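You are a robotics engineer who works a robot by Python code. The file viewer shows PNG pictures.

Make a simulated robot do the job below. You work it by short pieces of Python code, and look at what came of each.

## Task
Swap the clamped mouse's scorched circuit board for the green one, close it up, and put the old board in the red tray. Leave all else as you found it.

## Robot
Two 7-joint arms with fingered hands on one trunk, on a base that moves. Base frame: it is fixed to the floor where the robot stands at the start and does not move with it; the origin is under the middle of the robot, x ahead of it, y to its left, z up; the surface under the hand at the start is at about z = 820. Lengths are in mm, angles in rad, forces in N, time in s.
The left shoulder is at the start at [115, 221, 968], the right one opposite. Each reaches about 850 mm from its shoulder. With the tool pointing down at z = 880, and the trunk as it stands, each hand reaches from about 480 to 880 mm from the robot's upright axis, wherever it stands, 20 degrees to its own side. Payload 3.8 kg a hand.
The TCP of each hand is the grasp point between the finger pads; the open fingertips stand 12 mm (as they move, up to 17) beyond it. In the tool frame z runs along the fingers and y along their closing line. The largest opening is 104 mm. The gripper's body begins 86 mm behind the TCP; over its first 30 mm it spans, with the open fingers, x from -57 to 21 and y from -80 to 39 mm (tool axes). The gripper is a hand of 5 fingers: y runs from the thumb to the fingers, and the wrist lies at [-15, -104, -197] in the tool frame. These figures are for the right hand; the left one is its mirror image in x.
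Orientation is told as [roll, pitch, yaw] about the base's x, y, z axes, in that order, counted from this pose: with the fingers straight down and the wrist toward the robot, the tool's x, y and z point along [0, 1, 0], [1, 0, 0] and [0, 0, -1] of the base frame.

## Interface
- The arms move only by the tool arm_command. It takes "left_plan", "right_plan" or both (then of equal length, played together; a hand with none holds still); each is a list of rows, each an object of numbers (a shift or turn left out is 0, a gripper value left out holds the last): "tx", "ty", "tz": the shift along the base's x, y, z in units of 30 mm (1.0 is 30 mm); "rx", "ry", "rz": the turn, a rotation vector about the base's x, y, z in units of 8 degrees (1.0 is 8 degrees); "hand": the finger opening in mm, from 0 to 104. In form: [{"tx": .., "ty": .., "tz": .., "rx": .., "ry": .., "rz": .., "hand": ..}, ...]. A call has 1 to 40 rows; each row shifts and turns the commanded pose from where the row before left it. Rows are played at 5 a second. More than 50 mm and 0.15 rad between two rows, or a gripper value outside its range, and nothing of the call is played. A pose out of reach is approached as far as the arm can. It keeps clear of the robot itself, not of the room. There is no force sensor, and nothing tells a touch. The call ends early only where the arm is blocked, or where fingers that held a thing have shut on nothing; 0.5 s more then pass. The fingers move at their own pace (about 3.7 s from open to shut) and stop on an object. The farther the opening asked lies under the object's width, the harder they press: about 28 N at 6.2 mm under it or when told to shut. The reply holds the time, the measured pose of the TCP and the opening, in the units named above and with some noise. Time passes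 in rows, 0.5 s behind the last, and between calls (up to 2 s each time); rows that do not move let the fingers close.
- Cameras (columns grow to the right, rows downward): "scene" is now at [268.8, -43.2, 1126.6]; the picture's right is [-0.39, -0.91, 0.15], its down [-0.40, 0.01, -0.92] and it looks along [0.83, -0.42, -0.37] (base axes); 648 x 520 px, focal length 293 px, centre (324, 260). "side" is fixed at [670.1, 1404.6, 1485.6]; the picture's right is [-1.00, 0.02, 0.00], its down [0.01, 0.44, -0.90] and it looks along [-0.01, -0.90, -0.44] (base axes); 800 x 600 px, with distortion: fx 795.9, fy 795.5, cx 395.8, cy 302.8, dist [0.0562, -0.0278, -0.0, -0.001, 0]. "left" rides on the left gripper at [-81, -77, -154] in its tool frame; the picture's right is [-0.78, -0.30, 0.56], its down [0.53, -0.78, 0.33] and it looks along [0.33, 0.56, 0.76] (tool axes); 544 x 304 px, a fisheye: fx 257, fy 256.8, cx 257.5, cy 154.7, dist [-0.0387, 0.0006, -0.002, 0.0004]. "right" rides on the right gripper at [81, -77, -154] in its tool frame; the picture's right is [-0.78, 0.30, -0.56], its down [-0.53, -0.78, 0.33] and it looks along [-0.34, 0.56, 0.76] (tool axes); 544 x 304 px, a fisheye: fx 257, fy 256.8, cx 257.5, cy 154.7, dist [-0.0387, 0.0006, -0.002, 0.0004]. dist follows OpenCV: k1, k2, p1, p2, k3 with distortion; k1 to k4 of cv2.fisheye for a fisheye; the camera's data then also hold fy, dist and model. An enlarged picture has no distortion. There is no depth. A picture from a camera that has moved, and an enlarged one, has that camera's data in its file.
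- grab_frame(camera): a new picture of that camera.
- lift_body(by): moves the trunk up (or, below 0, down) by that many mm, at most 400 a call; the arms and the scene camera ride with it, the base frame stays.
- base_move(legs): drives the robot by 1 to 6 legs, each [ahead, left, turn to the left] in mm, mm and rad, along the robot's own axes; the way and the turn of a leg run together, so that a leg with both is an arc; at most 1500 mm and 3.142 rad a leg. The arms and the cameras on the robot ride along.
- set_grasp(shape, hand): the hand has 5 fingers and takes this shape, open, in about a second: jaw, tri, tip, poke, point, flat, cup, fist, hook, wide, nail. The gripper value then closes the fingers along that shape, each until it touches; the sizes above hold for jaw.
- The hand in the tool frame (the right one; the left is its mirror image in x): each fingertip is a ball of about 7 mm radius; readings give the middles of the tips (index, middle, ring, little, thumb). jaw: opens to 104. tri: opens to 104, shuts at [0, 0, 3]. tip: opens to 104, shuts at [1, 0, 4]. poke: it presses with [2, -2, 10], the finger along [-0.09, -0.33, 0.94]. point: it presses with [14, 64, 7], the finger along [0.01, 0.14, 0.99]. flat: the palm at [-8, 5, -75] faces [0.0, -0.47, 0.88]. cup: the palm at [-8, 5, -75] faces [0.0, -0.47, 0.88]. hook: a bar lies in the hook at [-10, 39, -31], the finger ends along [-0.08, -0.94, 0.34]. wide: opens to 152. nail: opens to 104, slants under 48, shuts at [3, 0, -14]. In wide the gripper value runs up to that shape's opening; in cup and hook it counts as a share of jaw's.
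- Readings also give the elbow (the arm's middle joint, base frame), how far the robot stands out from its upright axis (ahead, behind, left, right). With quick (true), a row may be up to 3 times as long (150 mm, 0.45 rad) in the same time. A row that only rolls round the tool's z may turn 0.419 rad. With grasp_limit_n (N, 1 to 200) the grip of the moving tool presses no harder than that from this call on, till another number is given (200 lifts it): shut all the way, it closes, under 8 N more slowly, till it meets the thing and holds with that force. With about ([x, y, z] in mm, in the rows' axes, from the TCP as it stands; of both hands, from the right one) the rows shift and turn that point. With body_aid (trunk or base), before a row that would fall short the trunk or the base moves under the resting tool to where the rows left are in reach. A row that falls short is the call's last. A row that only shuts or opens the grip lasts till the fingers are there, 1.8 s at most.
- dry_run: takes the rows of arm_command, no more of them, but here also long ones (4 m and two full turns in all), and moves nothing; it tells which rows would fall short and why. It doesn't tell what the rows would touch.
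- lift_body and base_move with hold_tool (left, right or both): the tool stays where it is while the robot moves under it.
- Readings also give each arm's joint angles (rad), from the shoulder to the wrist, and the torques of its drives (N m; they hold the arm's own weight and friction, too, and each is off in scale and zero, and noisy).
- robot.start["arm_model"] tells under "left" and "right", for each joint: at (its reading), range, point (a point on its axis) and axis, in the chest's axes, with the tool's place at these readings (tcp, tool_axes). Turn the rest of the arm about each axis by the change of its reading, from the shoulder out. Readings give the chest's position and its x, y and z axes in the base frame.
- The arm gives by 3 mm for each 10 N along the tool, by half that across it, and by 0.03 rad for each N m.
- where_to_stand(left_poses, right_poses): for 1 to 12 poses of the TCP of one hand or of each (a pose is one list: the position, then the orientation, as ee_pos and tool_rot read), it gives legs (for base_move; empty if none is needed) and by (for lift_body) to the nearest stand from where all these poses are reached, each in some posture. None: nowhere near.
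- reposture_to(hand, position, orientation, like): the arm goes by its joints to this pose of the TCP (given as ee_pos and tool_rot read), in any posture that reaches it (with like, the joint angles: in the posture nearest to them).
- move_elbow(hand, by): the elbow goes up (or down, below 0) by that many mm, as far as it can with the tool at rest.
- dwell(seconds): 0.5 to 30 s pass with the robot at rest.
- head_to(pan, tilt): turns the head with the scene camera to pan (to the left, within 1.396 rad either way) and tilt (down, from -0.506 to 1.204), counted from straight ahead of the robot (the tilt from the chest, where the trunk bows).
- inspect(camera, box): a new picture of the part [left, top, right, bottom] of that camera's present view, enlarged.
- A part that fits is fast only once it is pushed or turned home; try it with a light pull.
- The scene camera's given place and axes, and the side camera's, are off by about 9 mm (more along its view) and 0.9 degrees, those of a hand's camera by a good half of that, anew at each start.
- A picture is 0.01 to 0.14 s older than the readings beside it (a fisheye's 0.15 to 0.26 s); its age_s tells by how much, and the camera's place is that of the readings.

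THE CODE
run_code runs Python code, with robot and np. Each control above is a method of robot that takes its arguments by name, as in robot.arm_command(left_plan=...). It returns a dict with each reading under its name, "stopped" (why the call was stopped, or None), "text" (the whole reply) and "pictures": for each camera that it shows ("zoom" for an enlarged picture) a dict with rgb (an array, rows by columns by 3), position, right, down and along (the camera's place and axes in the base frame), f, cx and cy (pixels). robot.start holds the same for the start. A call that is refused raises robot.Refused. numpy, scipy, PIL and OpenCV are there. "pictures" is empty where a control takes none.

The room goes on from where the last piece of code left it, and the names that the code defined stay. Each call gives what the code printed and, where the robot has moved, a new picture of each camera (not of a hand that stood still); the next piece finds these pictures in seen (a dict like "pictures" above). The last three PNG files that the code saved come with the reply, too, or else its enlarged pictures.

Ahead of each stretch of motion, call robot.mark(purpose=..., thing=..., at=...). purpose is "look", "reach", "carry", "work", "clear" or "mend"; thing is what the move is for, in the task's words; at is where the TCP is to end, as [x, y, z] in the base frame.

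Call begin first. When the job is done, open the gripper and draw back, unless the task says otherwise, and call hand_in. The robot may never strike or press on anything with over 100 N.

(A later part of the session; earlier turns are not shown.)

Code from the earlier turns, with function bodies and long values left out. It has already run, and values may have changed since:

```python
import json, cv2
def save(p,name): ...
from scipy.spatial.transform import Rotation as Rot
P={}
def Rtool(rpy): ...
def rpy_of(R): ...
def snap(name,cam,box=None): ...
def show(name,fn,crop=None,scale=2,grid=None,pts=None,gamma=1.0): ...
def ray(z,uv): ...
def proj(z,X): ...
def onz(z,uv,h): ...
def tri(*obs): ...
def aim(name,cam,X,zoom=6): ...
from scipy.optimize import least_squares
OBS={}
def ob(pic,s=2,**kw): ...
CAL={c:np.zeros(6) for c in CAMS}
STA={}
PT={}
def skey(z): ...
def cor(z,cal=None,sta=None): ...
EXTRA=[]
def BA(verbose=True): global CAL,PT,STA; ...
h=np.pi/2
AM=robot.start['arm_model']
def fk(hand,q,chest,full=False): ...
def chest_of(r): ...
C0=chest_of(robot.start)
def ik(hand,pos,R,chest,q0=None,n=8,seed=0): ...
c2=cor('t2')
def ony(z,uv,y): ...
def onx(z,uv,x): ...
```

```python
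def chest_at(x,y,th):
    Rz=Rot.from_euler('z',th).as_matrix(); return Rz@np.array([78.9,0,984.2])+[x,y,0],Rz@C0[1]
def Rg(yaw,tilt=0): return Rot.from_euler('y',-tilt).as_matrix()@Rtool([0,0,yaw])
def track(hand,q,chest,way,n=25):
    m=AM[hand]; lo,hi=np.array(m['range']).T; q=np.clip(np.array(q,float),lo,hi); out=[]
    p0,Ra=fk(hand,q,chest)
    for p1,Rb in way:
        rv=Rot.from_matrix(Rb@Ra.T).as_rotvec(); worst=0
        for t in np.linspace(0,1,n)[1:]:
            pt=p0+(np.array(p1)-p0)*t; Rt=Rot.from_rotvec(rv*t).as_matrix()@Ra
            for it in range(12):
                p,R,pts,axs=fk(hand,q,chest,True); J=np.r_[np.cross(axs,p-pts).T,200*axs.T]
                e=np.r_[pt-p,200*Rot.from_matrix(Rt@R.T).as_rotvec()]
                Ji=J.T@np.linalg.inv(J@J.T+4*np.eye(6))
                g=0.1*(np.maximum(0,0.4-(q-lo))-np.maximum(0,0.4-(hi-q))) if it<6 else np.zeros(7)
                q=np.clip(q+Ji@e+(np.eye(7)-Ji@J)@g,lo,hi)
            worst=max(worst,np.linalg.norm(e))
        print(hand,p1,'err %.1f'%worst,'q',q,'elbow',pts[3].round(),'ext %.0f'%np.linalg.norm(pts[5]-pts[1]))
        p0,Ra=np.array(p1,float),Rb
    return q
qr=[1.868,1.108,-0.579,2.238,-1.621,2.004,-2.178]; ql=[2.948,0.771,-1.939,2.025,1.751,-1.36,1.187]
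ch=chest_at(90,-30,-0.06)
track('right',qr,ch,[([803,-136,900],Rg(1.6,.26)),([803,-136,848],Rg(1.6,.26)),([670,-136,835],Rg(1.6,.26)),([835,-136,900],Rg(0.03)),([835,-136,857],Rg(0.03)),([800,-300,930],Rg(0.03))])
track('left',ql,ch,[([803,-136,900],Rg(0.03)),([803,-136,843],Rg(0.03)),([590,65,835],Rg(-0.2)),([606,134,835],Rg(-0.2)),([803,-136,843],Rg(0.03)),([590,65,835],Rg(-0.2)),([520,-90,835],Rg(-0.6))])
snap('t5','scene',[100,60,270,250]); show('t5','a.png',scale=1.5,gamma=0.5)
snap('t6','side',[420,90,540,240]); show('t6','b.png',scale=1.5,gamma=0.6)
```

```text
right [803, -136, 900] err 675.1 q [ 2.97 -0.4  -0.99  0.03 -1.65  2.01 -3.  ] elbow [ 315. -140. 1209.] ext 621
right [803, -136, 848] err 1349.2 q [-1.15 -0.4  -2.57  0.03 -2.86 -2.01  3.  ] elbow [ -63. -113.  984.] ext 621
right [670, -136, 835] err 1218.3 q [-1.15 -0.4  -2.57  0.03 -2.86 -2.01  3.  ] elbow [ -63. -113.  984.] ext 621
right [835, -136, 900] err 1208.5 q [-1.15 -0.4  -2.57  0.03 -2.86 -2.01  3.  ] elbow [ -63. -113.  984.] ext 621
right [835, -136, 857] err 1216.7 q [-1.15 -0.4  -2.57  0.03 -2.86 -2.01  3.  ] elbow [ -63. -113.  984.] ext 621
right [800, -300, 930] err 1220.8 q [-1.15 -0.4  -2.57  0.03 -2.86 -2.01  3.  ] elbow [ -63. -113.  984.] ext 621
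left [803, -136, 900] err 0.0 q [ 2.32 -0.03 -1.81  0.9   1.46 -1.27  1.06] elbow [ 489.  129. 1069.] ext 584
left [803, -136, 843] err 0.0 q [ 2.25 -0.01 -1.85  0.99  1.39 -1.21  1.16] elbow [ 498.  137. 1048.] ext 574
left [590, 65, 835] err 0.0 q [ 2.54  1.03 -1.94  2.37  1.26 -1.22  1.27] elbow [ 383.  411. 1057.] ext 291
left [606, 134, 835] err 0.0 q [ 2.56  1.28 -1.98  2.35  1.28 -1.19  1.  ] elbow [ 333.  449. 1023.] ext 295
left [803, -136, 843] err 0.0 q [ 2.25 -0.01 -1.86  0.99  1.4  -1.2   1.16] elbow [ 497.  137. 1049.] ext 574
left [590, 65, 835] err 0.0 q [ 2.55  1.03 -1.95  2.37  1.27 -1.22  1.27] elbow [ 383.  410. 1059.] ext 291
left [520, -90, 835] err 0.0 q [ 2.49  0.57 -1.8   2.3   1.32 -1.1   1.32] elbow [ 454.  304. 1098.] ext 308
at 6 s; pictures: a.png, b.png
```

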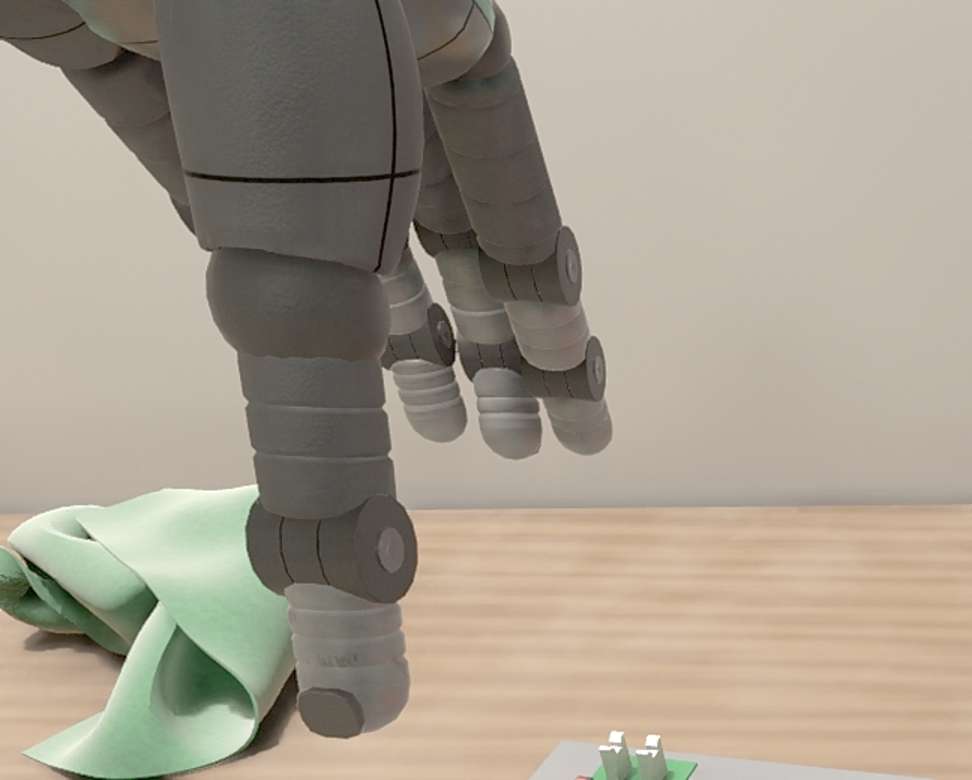

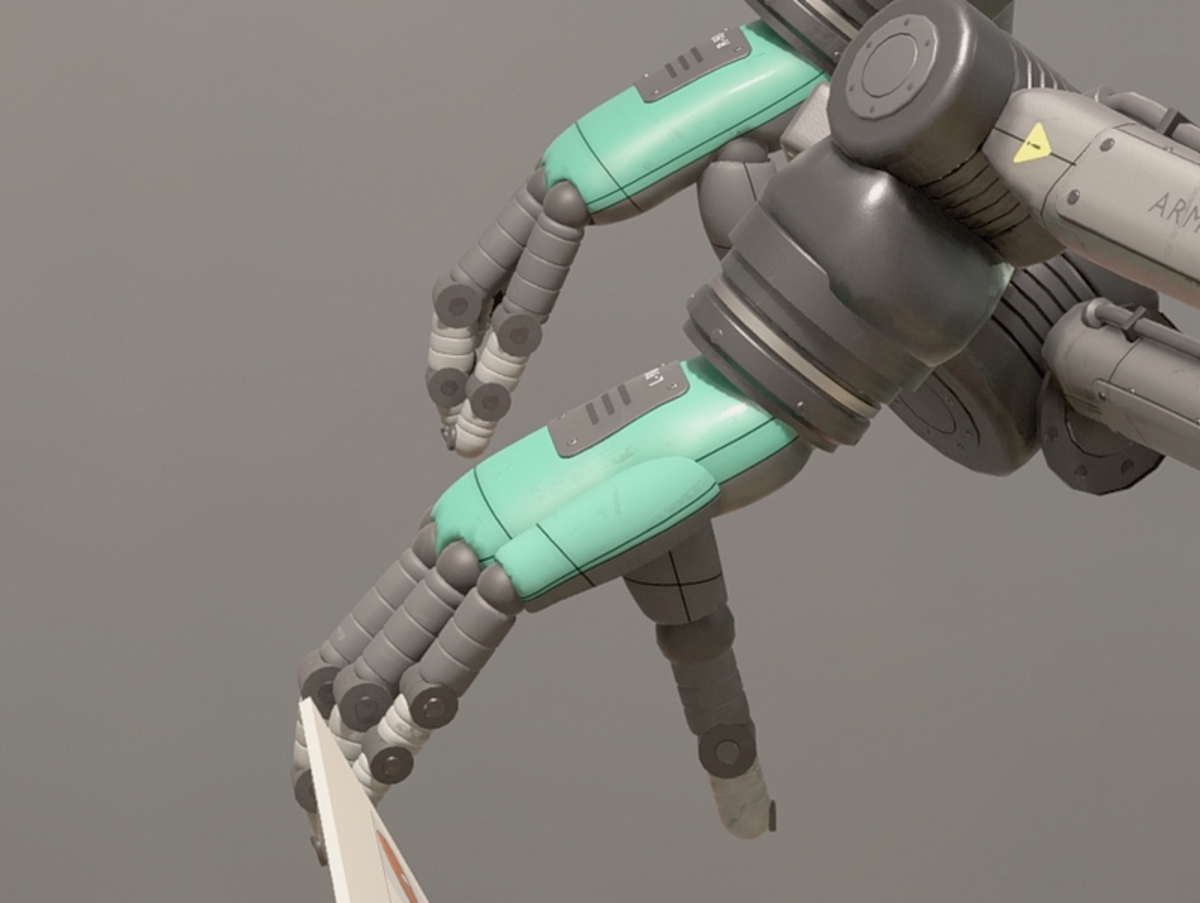

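```python
track('right',qr,ch,[([803,-136,900],Rg(.03)),([803,-136,848],Rg(.03)),([720,-0,835],Rg(.03)),([835,-136,900],Rg(0.03)),([835,-136,857],Rg(0.03)),([800,-300,930],Rg(0.03)),([665,-136,835],Rg(.03))])
print()
track('left',ql,ch,[([803,-136,900],Rg(-1.54,.35)),([803,-136,848],Rg(-1.54,.35)),([760,30,835],Rg(-1.54,.35))])
print()
track('right',qr,ch,[([803,-136,900],Rg(-1.54,.35)),([803,-136,848],Rg(-1.54,.35))])
for uv in [(382,383),(296,344),(246,405),(290,416)]: print('cloth',onz(cor('side0'),uv,820))
print('card top R',tri((cor('side0'),(432,207)),(cor('scene0'),(0,128)))) 
print('card bottom R',onz(cor('scene0'),(44,386),813),onz(cor('scene0'),(133,262),813))
print(ony(cor('side0'),(432,207),262))
for uv in [(297,773),(1156,748),(174,325),(872,311)]: print('plate',onz(cor('s_mouse'),np.array(uv)/2,827.5))
for uv in [(48,560),(750,580),(750,630),(50,620),(740,490),(680,425),(500,400),(62,492),(48,540),(748,525)]: print('shell',uv,ony(cor('d_mouse'),np.array(uv)/2,-136.5))
print(ony(cor('d_mouse'),np.array((390,686))/2,-107), tri((cor('d_mouse'),(262,345.5)),(cor('s_mouse'),(234.5,271))))
print(tri((cor('d_mouse'),(260,389)),(cor('s_mouse'),(163,289))))
print(tri((cor('d_mouse'),(433,441)),(cor('s_mouse'),(144.5,423.5))))
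```

```text
right [803, -136, 900] err 0.0 q [ 2.03  0.41 -1.31  1.28 -2.03  1.41 -2.38] elbow [ 464. -363.  999.] ext 533
right [803, -136, 848] err 0.0 q [ 1.95  0.44 -1.34  1.34 -2.09  1.34 -2.33] elbow [ 462. -372.  976.] ext 523
right [720, 0, 835] err 0.0 q [ 1.95  0.23 -1.4   1.52 -2.17  1.49 -1.97] elbow [ 480. -313.  976.] ext 491
right [835, -136, 900] err 0.0 q [ 2.04  0.31 -1.3   1.07 -2.04  1.36 -2.48] elbow [ 473. -336. 1003.] ext 563
right [835, -136, 857] err 0.0 q [ 1.97  0.34 -1.33  1.13 -2.07  1.3  -2.44] elbow [ 472. -344.  982.] ext 555
right [800, -300, 930] err 0.0 q [ 2.04  0.72 -1.23  1.29 -1.91  1.39 -2.69] elbow [ 418. -442. 1001.] ext 531
right [665, -136, 835] err 0.0 q [ 1.91  0.73 -1.34  1.99 -2.11  1.5  -2.  ] elbow [ 419. -444.  967.] ext 388

left [803, -136, 900] err 0.0 q [ 2.14  0.17 -1.51  0.92  1.89 -1.05 -0.87] elbow [ 507.  186. 1027.] ext 582
left [803, -136, 848] err 0.0 q [ 2.06  0.2  -1.55  0.99  1.86 -0.96 -0.86] elbow [ 510.  196. 1004.] ext 574
left [760, 30, 835] err 0.0 q [ 2.04  0.77 -1.54  1.52  1.88 -0.97 -0.91] elbow [458. 352. 992.] ext 490

right [803, -136, 900] err 0.0 q [ 2.34 -0.   -1.92  0.91 -1.75  1.77 -0.77] elbow [ 467. -245. 1071.] ext 583
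right [803, -136, 848] err 0.0 q [ 2.36 -0.03 -2.13  0.98 -1.59  1.63 -0.67] elbow [ 467. -240. 1072.] ext 575
cloth [664.28 350.96 820.  ]
cloth [808.46 225.65 820.  ]
cloth [865.66 408.73 820.  ]
cloth [798.13 438.38 820.  ]
card top R (array([ 571.06,  250.6 , 1045.05]), array([29.87, 29.87]))
card bottom R [436.51 260.07 813.  ] [630.91 262.69 813.  ]
[ 587.71  262.   1076.41]
plate [720.71 -73.48 827.5 ]
plate [ 724.4  -203.03  827.5 ]
plate [880.08 -69.27 827.5 ]
plate [ 883.6 -199.2  827.5]
shell (48, 560) [ 864.16 -136.5   846.72]
shell (750, 580) [ 742.96 -136.5   842.62]
shell (750, 630) [ 743.18 -136.5   833.23]
shell (50, 620) [ 864.44 -136.5   835.48]
shell (740, 490) [ 744.3  -136.5   859.42]
shell (680, 425) [ 754.33 -136.5   871.47]
shell (500, 400) [ 785.1  -136.5   876.16]
shell (62, 492) [ 861.06 -136.5   859.36]
shell (48, 540) [ 863.96 -136.5   850.45]
shell (748, 525) [ 743.07 -136.5   852.9 ]
[ 803.5  -107.    835.46] (array([ 780.68, -107.63,  834.08]), array([0.11, 0.11]))
(array([780.33, -84.97, 827.98]), array([0.09, 0.09]))
(array([721.83, -73.23, 813.86]), array([0.2, 0.2]))
at 6 s; pictures: none, as the robot has not moved
```

```python
LOG=[]; ST=[0]; LAST={}
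def note(r,pr=True):
    ST[0]+=1; LAST.clear(); LAST.update({k:v for k,v in r.items() if k!='pictures'}); LOG.append(dict(LAST))
    if r.get('stopped'): print('STOPPED',r['stopped'])
    extra=[l for l in r['text'].split('\n') if not any(l.startswith(k) for k in ('time_s','left_','right_','trunk travel','robot x','stands out','chest','head pan'))]
    if extra: print(extra)
    return r
def st(hand):
    r=LAST; print(hand,'pos',r[hand+'_ee_pos'],'rot',r[hand+'_tool_rot'],'w',r[hand+'_width'],'elbow',r[hand+'_elbow'],'\n  q',r[hand+'_joint angles'],'tau',r[hand+'_joint torques'],'\n  tips',r[hand+'_fingertips'],'chest',r['chest position'])
_snap=snap
def snap(name,cam,box=None):
    z=_snap(name,cam,box); z['st']=ST[0] if cam!='side' else 0; z['read']=dict(LAST); return z
def pose(hand,r=None):
    r=LAST if r is None else r
    return np.array(r[hand+'_ee_pos'],float),Rtool(r[hand+'_tool_rot'])
robot.mark(purpose='reach',thing='mouse',at=[585,17,996])
r=note(robot.base_move(legs=[[77,-61,-0.04]])); print(r['robot x, y, heading'])
r=note(robot.set_grasp(shape='tri',hand='left'))
st('left'); st('right')
```

```text
STOPPED stopped in leg 1: the robot was blocked (the scanner: something stands in the base's way); the commanded pose is now the measured one
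["stopped in leg 1: the robot was blocked (the scanner: something stands in the base's way); the commanded pose is now the measured one"]
[50.3, -39.0, -0.024]
left pos [557.0, 51.1, 995.7] rot [-0.002, -0.001, -0.023] w 102.2 elbow [302.4, 359.5, 1155.1] 
  q [2.948, 0.771, -1.939, 2.025, 1.751, -1.36, 1.189] tau [6.62, -1.16, 8.0, -4.15, -0.46, 0.14, -0.03] 
  tips [[-8.2, 57.6, 2.3], [8.6, 59.1, 4.4], [25.8, -7.2, -52.7], [37.0, -9.3, -57.3], [0.3, -58.9, 1.6]] chest [124.8, -41.1, 983.0]
right pos [481.4, -281.0, 1008.8] rot [0.002, 0.001, -0.024] w 103.7 elbow [294.9, -519.2, 982.6] 
  q [1.868, 1.108, -0.579, 2.238, -1.623, 2.004, -2.178] tau [12.19, 0.55, 4.7, -2.21, -0.42, -0.56, -0.12] 
  tips [[6.0, 58.3, 3.2], [-10.5, 59.8, 3.9], [-27.1, 58.5, -0.4], [-43.1, 56.5, -18.9], [0.8, -58.4, 1.6]] chest [124.8, -41.1, 983.0]
at 11 s; pictures: scene, right, left, side
```

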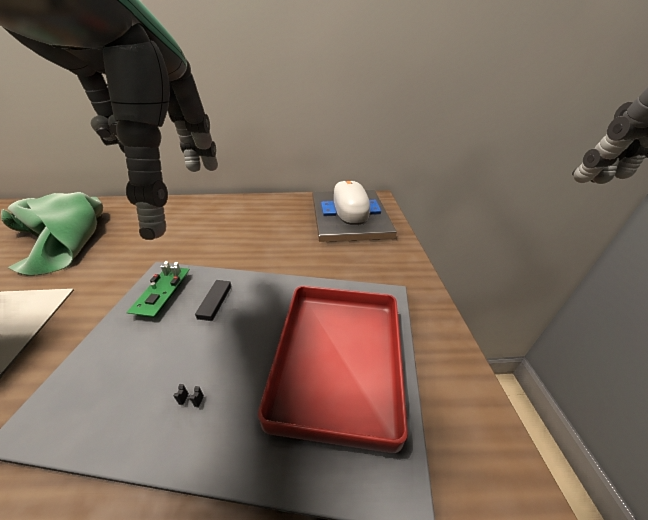

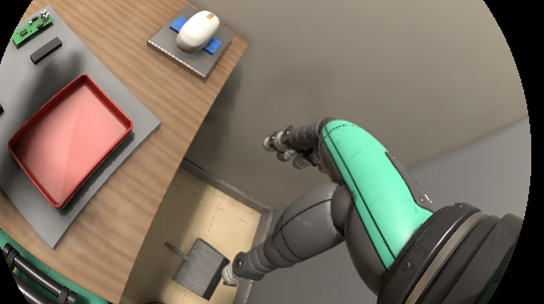

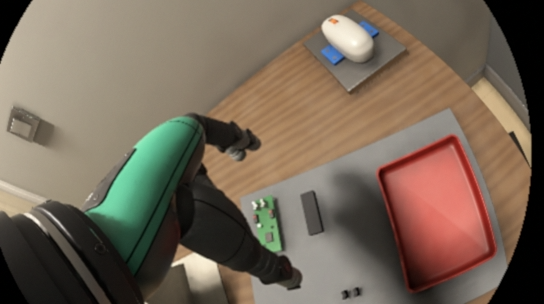

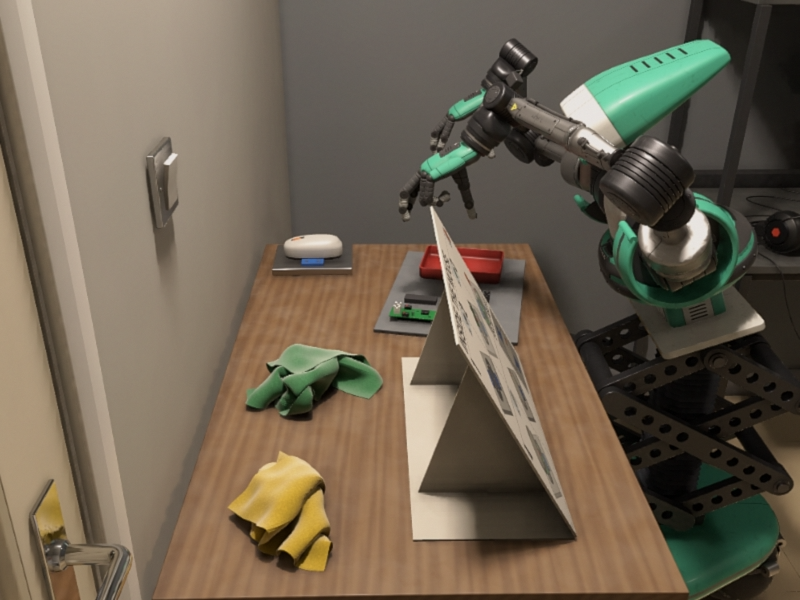

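```python
snap('t2','right',[20,210,130,304]); show('t2','a.png',scale=1.5,gamma=0.7)
U=np.deg2rad(8)
def rows_from(p0,R0_,traj):
    rows=[]
    for p,R,w in traj:
        d=(np.array(p)-p0)/30; rv=Rot.from_matrix(R@R0_.T).as_rotvec()/U
        row=dict(tx=float(d[0]),ty=float(d[1]),tz=float(d[2]),rx=float(rv[0]),ry=float(rv[1]),rz=float(rv[2]))
        if w is not None: row['hand']=float(w)
        rows.append(row); p0,R0_=np.array(p,float),R
    return rows
def dry(hand,way):
    p,R=pose(hand); r=robot.dry_run(**{hand+'_plan':rows_from(p,R,[(a,b,None) for a,b in way])}); print(r['text']); return r
dry('left',[([803,-136,900],Rg(-1.54,.35)),([803,-136,848],Rg(-1.54,.35))])
dry('left',[([803,-136,880],Rg(.03)),([803,-136,843],Rg(.03))])
dry('right',[([835,-136,900],Rg(.03)),([835,-136,857],Rg(.03))])
print(robot.where_to_stand(left_poses=[[803,-136,843,0,0,.03]])['text'])
print(robot.where_to_stand(left_poses=[[803,-136,843,0,0,.03]],right_poses=[[835,-136,857,0,0,.03]])['text'])
print(robot.where_to_stand(right_poses=[[835,-136,857,0,0,.03]])['text'])
dry('left',[([825,-136,843],Rg(.03))])
dry('left',[([850,-136,843],Rg(.03))])
dry('left',[([880,-136,843],Rg(.03))])
```

```text
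left hand would fall short: row 1 (row 1: the arm is stretched; short by 5.0 mm and 0.017 rad; another posture of the arm reaches the last pose; with body_aid the robot looks for a place from which the rows are in reach)
left fingertips at the last pose, as now bent (base frame): [[799.0, -194.0, 843.0], [815.0, -195.0, 848.0], [808.0, -128.0, 907.0], [817.0, -126.0, 914.0], [802.0, -77.0, 846.0]]
every row is in reach
left fingertips at the last pose, as now bent (base frame): [[862.0, -142.0, 840.0], [862.0, -125.0, 839.0], [796.0, -111.0, 896.0], [794.0, -100.0, 900.0], [744.0, -138.0, 841.0]]
every row is in reach
right fingertips at the last pose, as now bent (base frame): [[892.0, -129.0, 855.0], [894.0, -146.0, 854.0], [894.0, -163.0, 858.0], [893.0, -178.0, 877.0], [775.0, -138.0, 856.0]]
legs: [[-75.0, 75.0, 0.0], [0.0, 0.0, -1.047]]
by: 0.0
legs: None
by: None
legs: []
by: 0.0
left hand would fall short: row 1 (row 1: the arm is stretched; short by 14.0 mm and 0.0 rad; the last pose is in reach with the trunk moved by -50.0 mm; with body_aid the robot looks for a place from which the rows are in reach)
left fingertips at the last pose, as now bent (base frame): [[884.0, -142.0, 840.0], [884.0, -125.0, 839.0], [818.0, -111.0, 896.0], [816.0, -100.0, 900.0], [766.0, -138.0, 841.0]]
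left hand would fall short: row 1 (row 1: the arm is stretched; short by 40.0 mm and 0.0 rad; no clear posture reaches the last pose from here; it does with the base 100.0 mm ahead and 0.0 to the left; it does with the tool turned by [-0.367, -0.384, 0.0] rad about the base axes; with body_aid the robot looks for a place from which the rows are in reach)
left fingertips at the last pose, as now bent (base frame): [[909.0, -142.0, 840.0], [909.0, -125.0, 839.0], [843.0, -111.0, 896.0], [841.0, -100.0, 900.0], [791.0, -138.0, 841.0]]
left hand would fall short: row 1 (row 1: the arm is stretched; short by 69.0 mm and 0.0 rad; no clear posture reaches the last pose from here; it does with the base 200.0 mm ahead and 0.0 to the left; with body_aid the robot looks for a place from which the rows are in reach)
left fingertips at the last pose, as now bent (base frame): [[939.0, -142.0, 840.0], [939.0, -125.0, 839.0], [873.0, -111.0, 896.0], [871.0, -100.0, 900.0], [821.0, -138.0, 841.0]]
at 11 s; pictures: scene, side, a.png
```

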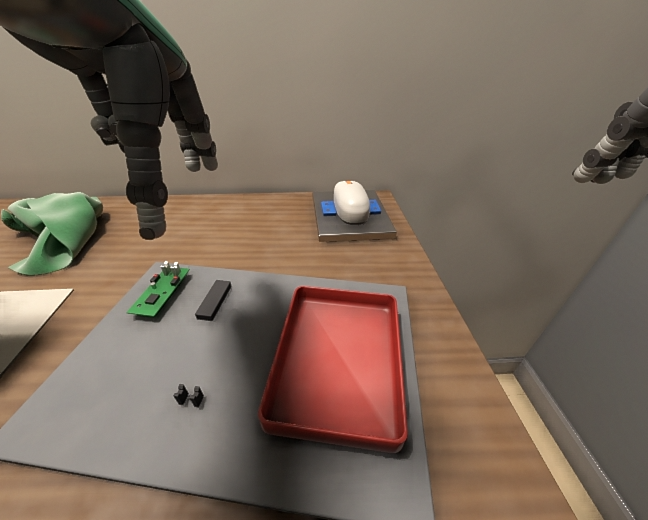

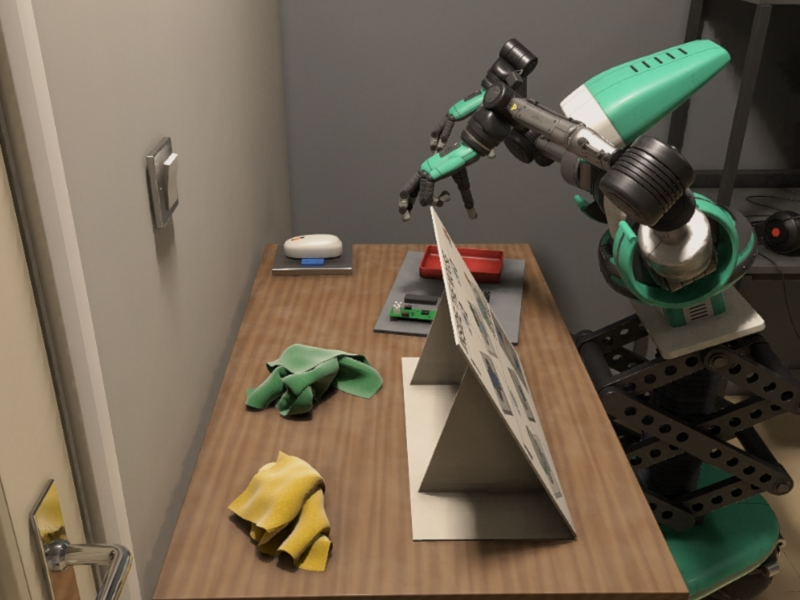

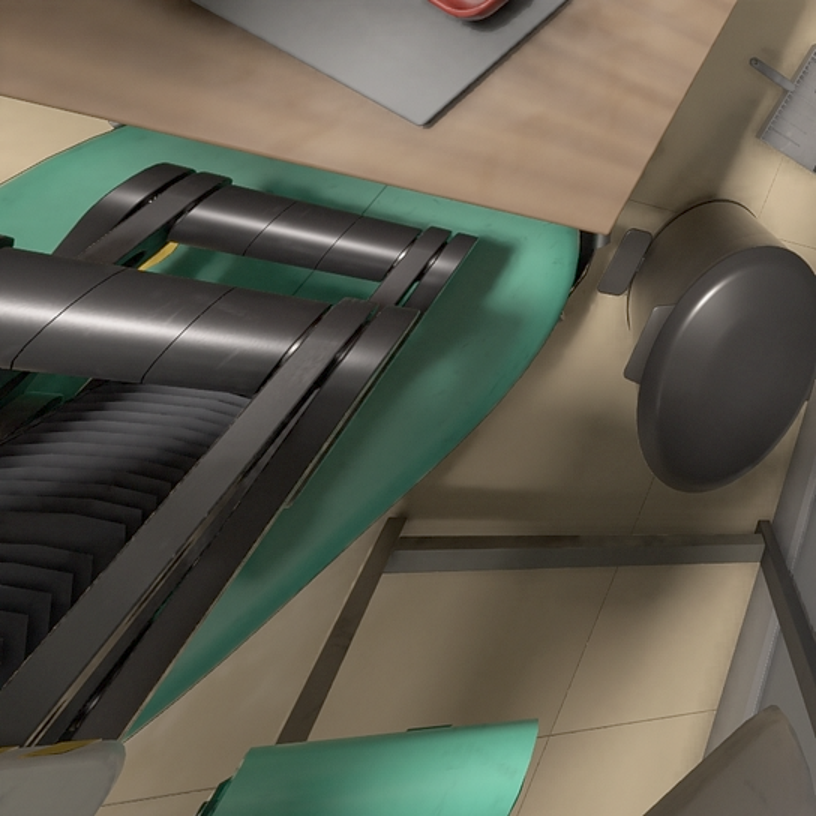

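```python
print('pedal now',onz(cor('t2'),np.array((597,291))/1.5,25),onz(cor('t2'),np.array((631,228))/1.5,25))
robot.mark(purpose='reach',thing='mouse',at=[588,45,996])
r=note(robot.base_move(legs=[[30,1,-0.012]])); print(r['robot x, y, heading'])
st('left'); st('right')
dry('left',[([803,-136,900],Rg(-1.54,.4)),([803,-136,848],Rg(-1.54,.4))])
dry('left',[([803,-136,880],Rg(.03)),([830,-136,843],Rg(.03))])
```

```text
pedal now [ 101.16 -379.76   25.  ] [ 194.36 -380.36   25.  ]
STOPPED stopped in leg 1: the robot was blocked (the scanner: something stands in the base's way); the commanded pose is now the measured one
["stopped in leg 1: the robot was blocked (the scanner: something stands in the base's way); the commanded pose is now the measured one"]
[50.3, -39.0, -0.024]
left pos [557.1, 51.1, 995.7] rot [-0.002, -0.001, -0.023] w 102.2 elbow [302.4, 359.5, 1155.1] 
  q [2.948, 0.771, -1.939, 2.025, 1.751, -1.36, 1.187] tau [6.8, -1.05, 7.75, -4.25, -0.5, 0.05, 0.02] 
  tips [[-8.2, 57.6, 2.3], [8.6, 59.1, 4.4], [25.1, -7.1, -56.2], [37.0, -9.1, -61.4], [0.3, -60.2, 2.2]] chest [124.8, -41.1, 983.0]
right pos [481.4, -281.0, 1008.7] rot [0.002, 0.001, -0.024] w 103.7 elbow [294.9, -519.2, 982.6] 
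  q [1.868, 1.108, -0.579, 2.238, -1.623, 2.004, -2.178] tau [11.74, 0.18, 4.21, -2.18, -0.46, -0.63, -0.05] 
  tips [[6.0, 58.3, 3.2], [-10.5, 59.8, 3.9], [-27.1, 58.5, -0.4], [-43.1, 56.5, -18.9], [0.8, -58.4, 1.6]] chest [124.8, -41.1, 983.0]
every row is in reach
left fingertips at the last pose, as now bent (base frame): [[799.0, -194.0, 843.0], [815.0, -195.0, 849.0], [804.0, -128.0, 910.0], [813.0, -127.0, 920.0], [802.0, -76.0, 846.0]]
left hand would fall short: row 2 (row 2: joint 2 at its end (1 is at the shoulder); short by 39.0 mm and 0.0 rad; no clear posture reaches the last pose from here; it does with the base 100.0 mm ahead and 0.0 to the left; it does with the tool turned by [0.017, -0.524, 0.0] rad about the base axes; with body_aid the robot looks for a place from which the rows are in reach)
left fingertips at the last pose, as now bent (base frame): [[889.0, -142.0, 840.0], [889.0, -125.0, 839.0], [823.0, -111.0, 899.0], [821.0, -99.0, 905.0], [770.0, -138.0, 841.0]]
at 13 s; pictures: scene, side
```

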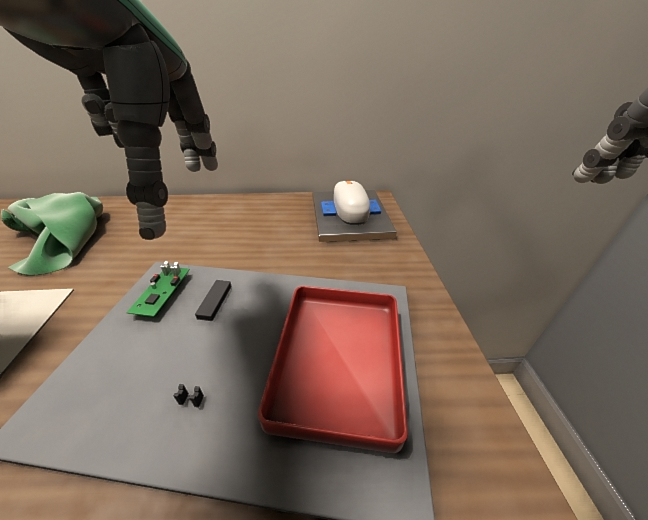

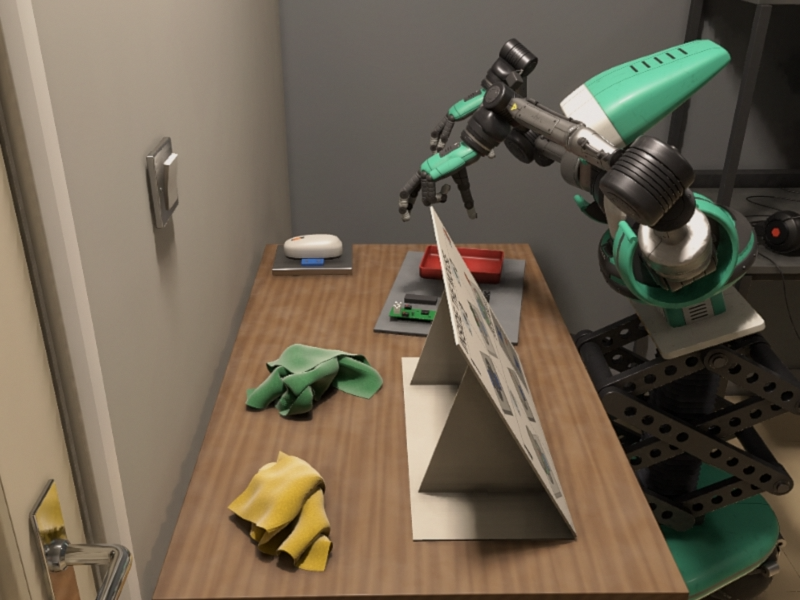

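```python
robot.mark(purpose='reach',thing='mouse',at=[563,12,996])
r=note(robot.base_move(legs=[[-1,4,-0.085]])); print(r['robot x, y, heading'])
st('left'); st('right')
dry('left',[([803,-136,900],Rg(-1.54,.35)),([803,-136,848],Rg(-1.54,.35))])
dry('left',[([803,-136,880],Rg(.03)),([815,-136,843],Rg(.03))])
dry('right',[([835,-136,890],Rg(.03,.12)),([840,-136,857],Rg(.03,.12))])
```

```text
[47.7, -30.7, -0.107]
left pos [562.5, 11.2, 995.8] rot [0.001, 0.0, -0.107] w 102.2 elbow [335.7, 343.5, 1153.9] 
  q [2.948, 0.771, -1.939, 2.025, 1.751, -1.36, 1.187] tau [6.49, -0.56, 7.77, -3.96, -0.37, 0.11, 0.02] 
  tips [[-8.2, 57.6, 2.3], [8.6, 59.1, 4.4], [25.1, -7.1, -56.2], [37.0, -9.1, -61.4], [0.3, -60.2, 2.2]] chest [123.9, -42.9, 984.0]
right pos [458.9, -313.9, 1009.6] rot [0.002, 0.001, -0.11] w 103.7 elbow [251.3, -534.7, 980.3] 
  q [1.868, 1.108, -0.579, 2.238, -1.623, 2.004, -2.178] tau [11.69, 0.31, 4.51, -2.27, -0.41, -0.69, -0.07] 
  tips [[6.0, 58.3, 3.2], [-10.5, 59.8, 3.9], [-27.1, 58.5, -0.4], [-43.1, 56.5, -18.9], [0.8, -58.4, 1.6]] chest [123.9, -42.9, 984.0]
every row is in reach
left fingertips at the last pose, as now bent (base frame): [[798.0, -193.0, 843.0], [815.0, -194.0, 848.0], [807.0, -127.0, 909.0], [817.0, -126.0, 919.0], [802.0, -75.0, 846.0]]
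every row is in reach
left fingertips at the last pose, as now bent (base frame): [[874.0, -141.0, 840.0], [874.0, -124.0, 839.0], [808.0, -110.0, 899.0], [806.0, -98.0, 905.0], [755.0, -137.0, 841.0]]
every row is in reach
right fingertips at the last pose, as now bent (base frame): [[897.0, -127.0, 862.0], [899.0, -144.0, 861.0], [899.0, -161.0, 865.0], [895.0, -176.0, 884.0], [781.0, -137.0, 849.0]]
at 14 s; pictures: scene, right, left, side
```

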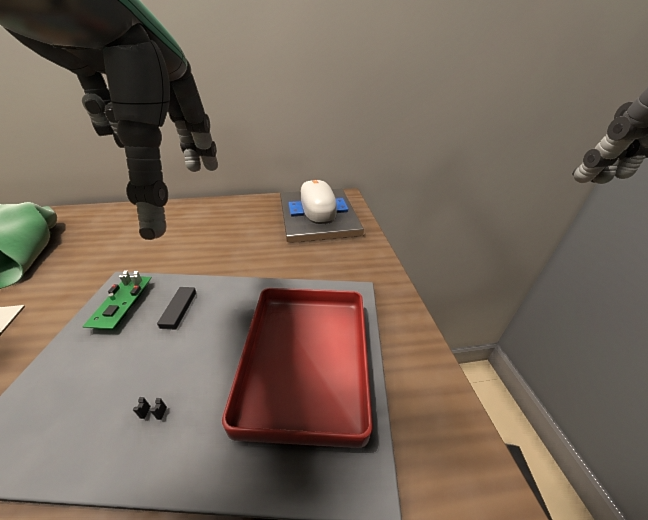

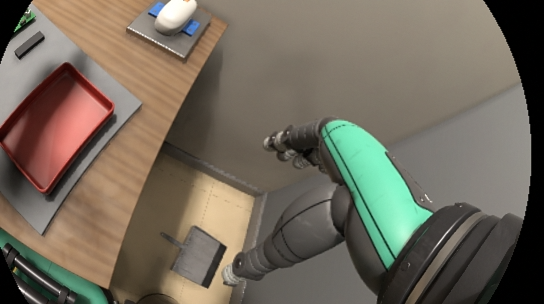

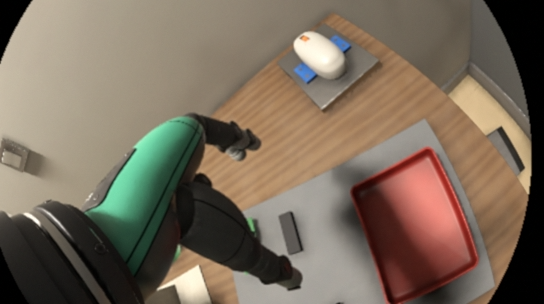

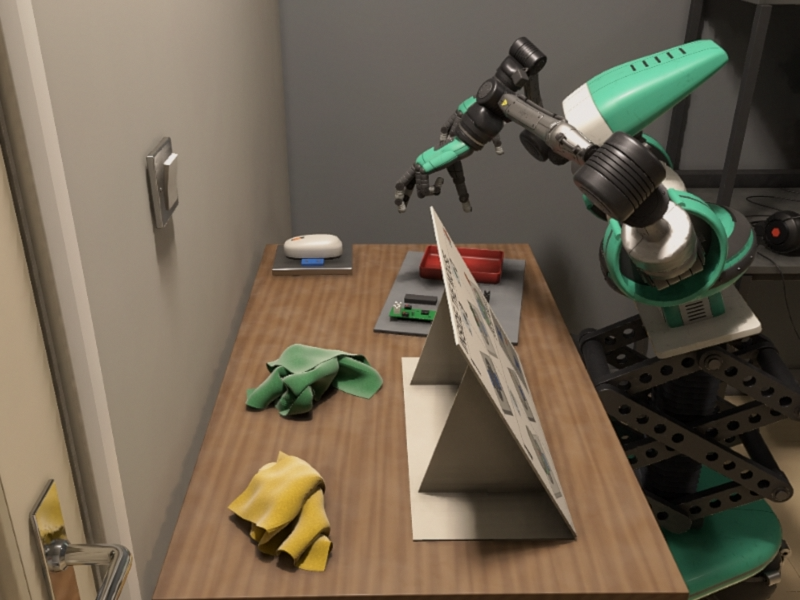

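```python
def rect(z,c,half,res=0.1,yaw=0):
    z=cor(z) if isinstance(z,str) else z
    hx,hy=(half,half) if np.isscalar(half) else half
    xs=np.arange(hx,-hx-1e-6,-res); ys=np.arange(hy,-hy-1e-6,-res)
    X,Y=np.meshgrid(xs,ys,indexing='ij'); cs,sn=np.cos(yaw),np.sin(yaw)
    W=np.stack([c[0]+cs*X-sn*Y,c[1]+sn*X+cs*Y,np.full_like(X,c[2])],-1)
    uv=proj(z,W.reshape(-1,3)).reshape(*X.shape,2).astype(np.float32)-0.5
    return cv2.remap(z['rgb'],uv[...,0],uv[...,1],cv2.INTER_CUBIC),W
from scipy import ndimage as ndi
def blob(pic,X,kind,half=9):
    z=cor(pic); im,W=rect(z,X,half,0.1); a=im.astype(float)
    if kind=='screw': s=a[...,2]-a[...,0]; area=np.pi*3.5**2
    else: s=a[...,1]-(a[...,0]+a[...,2])/2; area=np.pi*2.4**2
    s=ndi.gaussian_filter(s,1); m=s<np.percentile(s,85)*0.5
    lab,n=ndi.label(m); best=None
    for i in range(1,n+1):
        k=lab==i; A=k.sum()*0.01
        if 0.7*area<A<1.5*area and not(k[0].any() or k[-1].any() or k[:,0].any() or k[:,-1].any()):
            c=W[k].mean(0); ev=np.linalg.eigvalsh(np.cov(W[k][:,:2].T))
            if ev[1]/ev[0]<1.5 and(best is None or np.linalg.norm(c-X)<np.linalg.norm(best[0]-X)): best=(c,A)
    return None if best is None else (proj(z,best[0]),best[0],best[1])
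def auto(pic,keys=('sLf','sLn','sRf','sRn')):
    o=[]
    for k in keys:
        b=blob(pic,PT[k],'screw' if k[0]=='s' else 'hole')
        if b is not None: OBS[(pic,k)]=b[0]; o.append((k,(b[1]-PT[k])[:2].round(2).tolist()))
    print(pic,o)
for p in ['s_mouse','d_mouse','l_mouse','r_mouse']: auto(p)
for p in ['s_board','d_board','l_board','r_board']: auto(p,('gA','gB'))
MC=np.array([803.6,-136.6,838])
aim('s1_mouse','scene',MC); auto('s1_mouse')
aim('s1_board','scene',[600,110,830]); auto('s1_board',('gA','gB'))
aim('l1_mouse','left',MC,4); auto('l1_mouse')
aim('r1_mouse','right',MC,4); auto('r1_mouse')
def tips(hand,r=None):
    r=LAST if r is None else r; p,R=pose(hand,r); return p+np.array(r[hand+'_fingertips'])@R.T
T=tips('left')
def circ(z,c,rad,n=24):
    d=c-z['position']; d/=np.linalg.norm(d); a=np.cross(d,[0.1,0.2,1]); a/=np.linalg.norm(a); b=np.cross(d,a)
    t=np.linspace(0,2*np.pi,n,endpoint=False); return proj(z,c+rad*(np.outer(np.cos(t),a)+np.outer(np.sin(t),b)))
def tippts(pic,hand,idx=(0,1,4)):
    T=tips(hand,P[pic]['read']); return np.vstack([circ(cor(pic),T[i],7 if i<4 else 7.6) for i in idx])
aim('d1_tips','side',pose('left')[0]); show('d1_tips','a.png',pts=tippts('d1_tips','left'),gamma=0.7,crop=(100,150,700,450))
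aim('s1_tips','scene',T[[0,4]].mean(0),4.5); show('s1_tips','b.png',pts=tippts('s1_tips','left'),gamma=0.6,scale=1.5)
aim('l1_tips','left',T[[0,4]].mean(0),2.7); show('l1_tips','c.png',pts=tippts('l1_tips','left'),gamma=0.6)
```

```text
s_mouse [('sLf', [-0.05, -0.13]), ('sLn', [-0.1, -0.1]), ('sRn', [-0.25, -0.01])]
d_mouse [('sLf', [0.03, -0.1]), ('sLn', [-0.01, 0.04])]
l_mouse [('sLf', [0.08, -0.12]), ('sLn', [0.09, -0.09])]
r_mouse [('sLf', [0.1, -0.14]), ('sLn', [0.03, -0.14]), ('sRf', [-0.35, -0.07]), ('sRn', [-0.25, 0.08])]
s_board [('gA', [-0.22, -0.12]), ('gB', [-0.2, -0.04])]
d_board [('gA', [0.04, 0.16]), ('gB', [-0.07, 0.27])]
l_board [('gA', [-0.23, -0.06]), ('gB', [-0.23, -0.01])]
r_board [('gA', [-0.17, -0.16]), ('gB', [-0.21, -0.12])]
s1_mouse [('sLf', [-0.76, 0.08]), ('sLn', [-0.89, 0.07]), ('sRf', [-1.03, -0.05]), ('sRn', [-0.96, 0.09])]
s1_board [('gA', [-1.33, 0.35]), ('gB', [-1.3, 0.41])]
l1_mouse [('sLf', [-0.94, -1.22]), ('sLn', [-1.0, -1.19]), ('sRf', [-1.34, -1.46]), ('sRn', [-1.23, -1.3])]
r1_mouse [('sLf', [-1.38, -2.11]), ('sLn', [-1.53, -2.09]), ('sRf', [-1.6, -2.2]), ('sRn', [-1.67, -2.08])]
at 14 s; pictures: a.png, b.png, c.png
```

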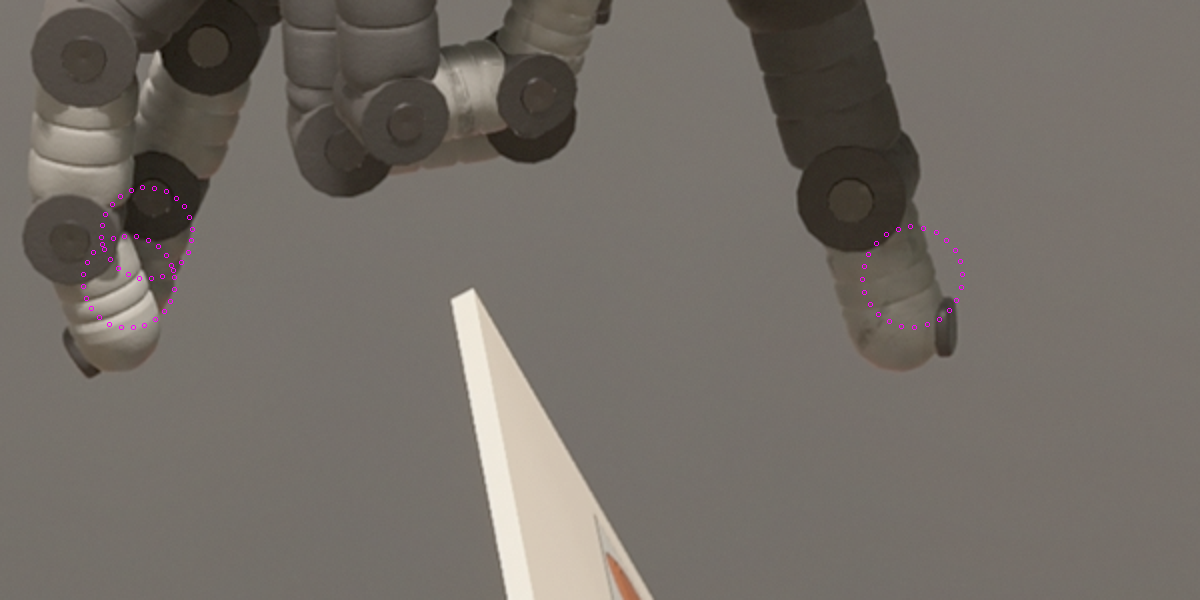

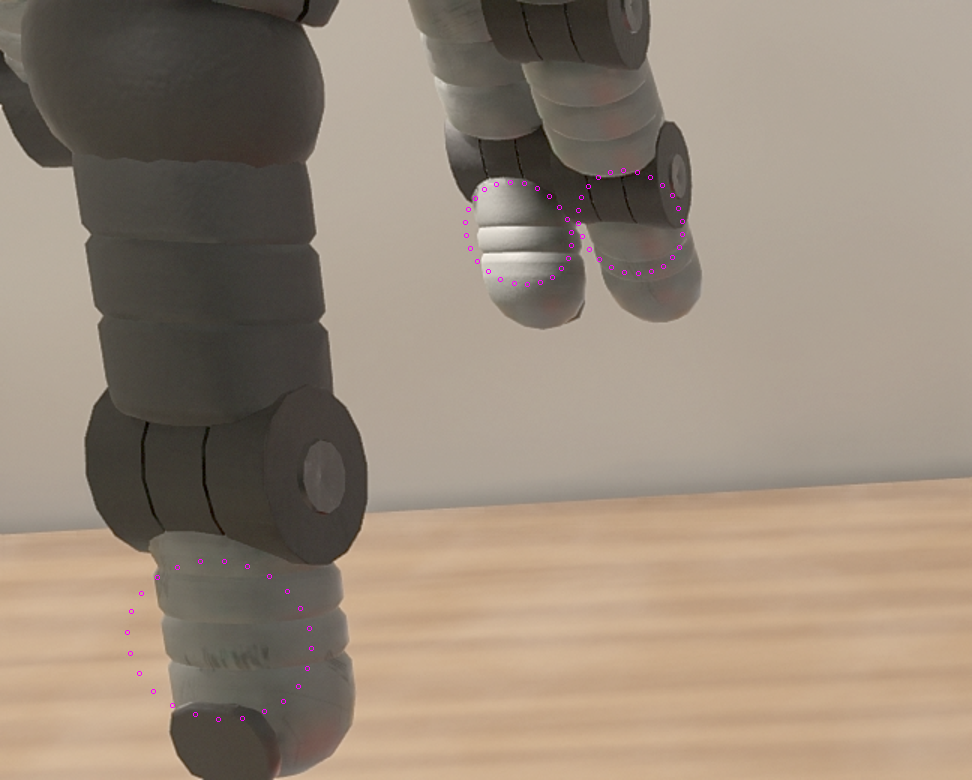

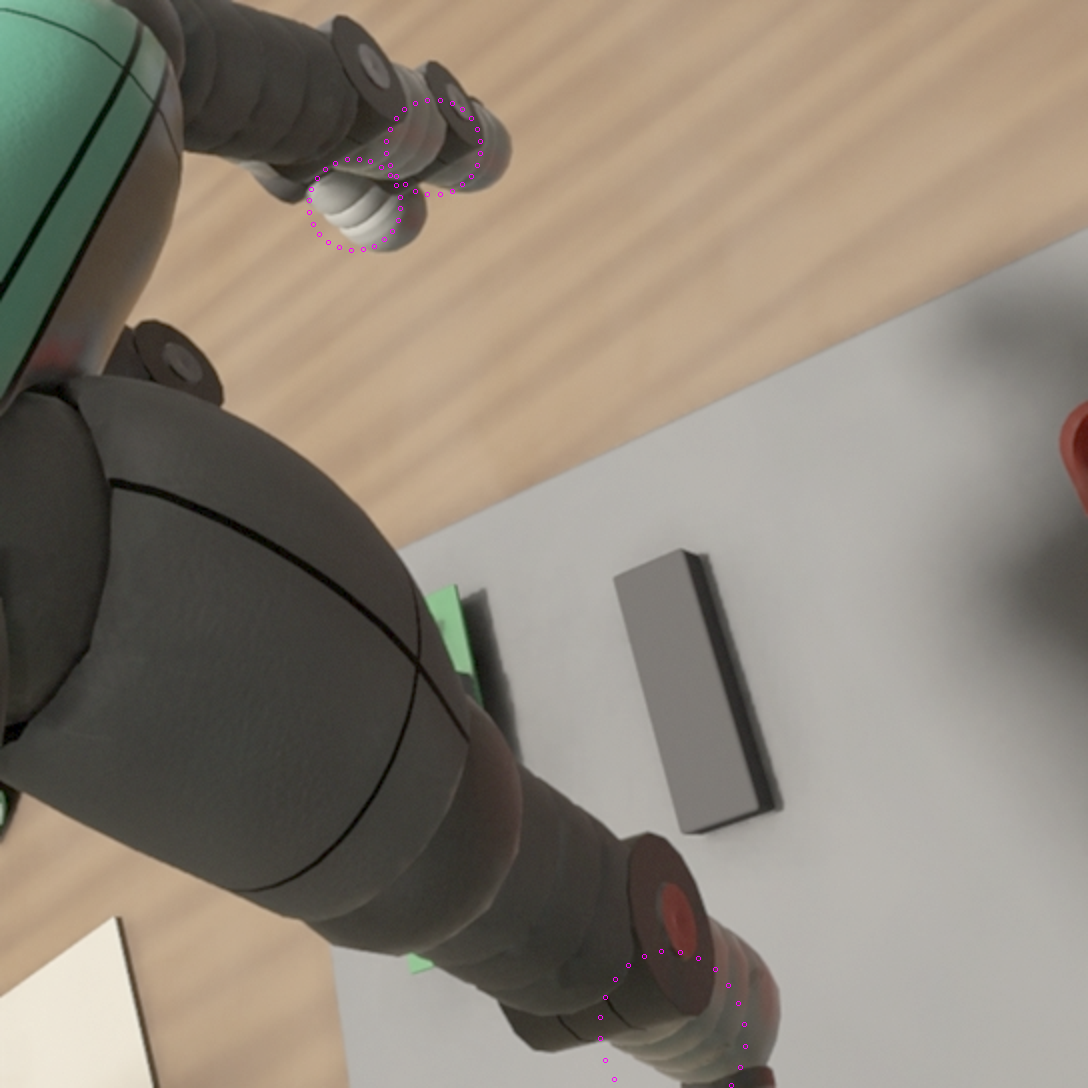

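```python
TIPOBS=[]
def tob(pic,hand,i,uv): TIPOBS.append((pic,hand,i,np.array(uv,float)))
tob('d1_tips','left',1,(100+118/2,150+328/2)); tob('d1_tips','left',4,(100+897/2,150+323/2))
tob('s1_tips','left',1,(535/1.5,280/1.5)); tob('s1_tips','left',0,(653/1.5,274/1.5)); tob('s1_tips','left',4,(262/1.5,701/1.5))
tob('l1_tips','left',0,(234,74)); tob('l1_tips','left',1,(192,104))
_tc={}
def tipres(cal,sta,pt):
    r=[]
    for pic,hand,i,uv in TIPOBS:
        z=P[pic]; own=z['cam']==hand
        if (pic,hand) not in _tc: _tc[(pic,hand)]=tips(hand,z['read'])
        X=_tc[(pic,hand)][i]; c=cor(z,cal,{} if own else sta)
        mm=((X-c['position'])@c['along'])/c['f']
        r.append((proj(c,X)-uv)*mm/(0.25 if own else 0.5))
    return np.concatenate(r)
EXTRA.append(tipres)
BA(); print(tipres(CAL,STA,PT)); print({k:v for k,v in STA.items()})
for k in ['sLf','sLn','sRf','sRn','gA','gB','matFL']: print(k,PT[k])
T=tips('left'); TR=tips('right')
aim('l1_thumb','left',T[4],4); show('l1_thumb','a.png',pts=tippts('l1_thumb','left'),gamma=0.6,scale=1.5)
aim('r1_tips','right',TR[0],5); show('r1_tips','b.png',pts=tippts('r1_tips','right',(0,1,2)),gamma=0.6,scale=1.5)
aim('r1_thumb','right',TR[4],4); show('r1_thumb','c.png',pts=tippts('r1_thumb','right'),gamma=0.6,scale=1.5)
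```

```text
d_board rms 0.31 []
d_mouse rms 0.33 []
l1_mouse rms 0.18 []
l_board rms 0.28 []
l_mouse rms 0.36 []
l_rest rms 0.26 []
r1_mouse rms 0.19 []
r_board rms 0.28 []
r_mouse rms 0.31 []
r_rest rms 0.25 []
s1_board rms 0.07 []
s1_mouse rms 0.12 []
s_board rms 0.29 []
s_mouse rms 0.32 []
s_rest rms 0.25 []
scene0 rms 0.20 []
side0 rms 0.35 []
scene [-2.5  -5.06  3.44  5.6  -1.32  7.12] +- [0.91 0.77 1.   1.89 2.34 2.02]
side [-3.66 -1.73 -0.98 -1.59 12.42 -1.71] +- [3.37 2.43 4.28 1.61 2.26 1.77]
left [-4.2  -2.07 -7.59  6.25 -4.1  -7.97] +- [0.68 0.58 0.83 2.35 2.58 2.1 ]
right [ -0.05  -0.17 -12.71  -0.53   3.37  -1.52] +- [1.22 1.03 0.84 2.21 2.05 2.36]
[-0.63 -0.26  0.17 -0.36  1.15  0.46 -1.12 -1.03  0.01 -0.11 -1.79  1.43  2.1  -0.88]
{('left', 0): array([ 0.07, -0.12, -0.14,  0.55,  0.43,  0.12]), ('left', 4): array([-0.15, -0.03,  0.06, -0.01, -0.78, -0.36]), ('right', 0): array([ 0.08,  0.13,  0.05, -1.01,  0.72, -0.04]), ('right', 4): array([-0.08, -0.14, -0.09,  0.98, -0.57, -0.02]), ('scene', 0): array([-0.15,  0.16, -0.37,  0.14, -0.24,  0.15]), ('scene', 4): array([ 0.1 , -0.26,  0.4 ,  0.01,  0.2 ,  0.04])}
sLf [812.36 -92.57 842.65]
sLn [788.15 -93.12 842.63]
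sRf [ 814.3  -179.31  842.65]
sRn [ 790.1  -179.84  842.64]
gA [576.47 149.9  837.85]
gB [596.45 127.15 837.88]
matFL [675.24 170.26 826.36]
at 14 s; pictures: a.png, b.png, c.png
```

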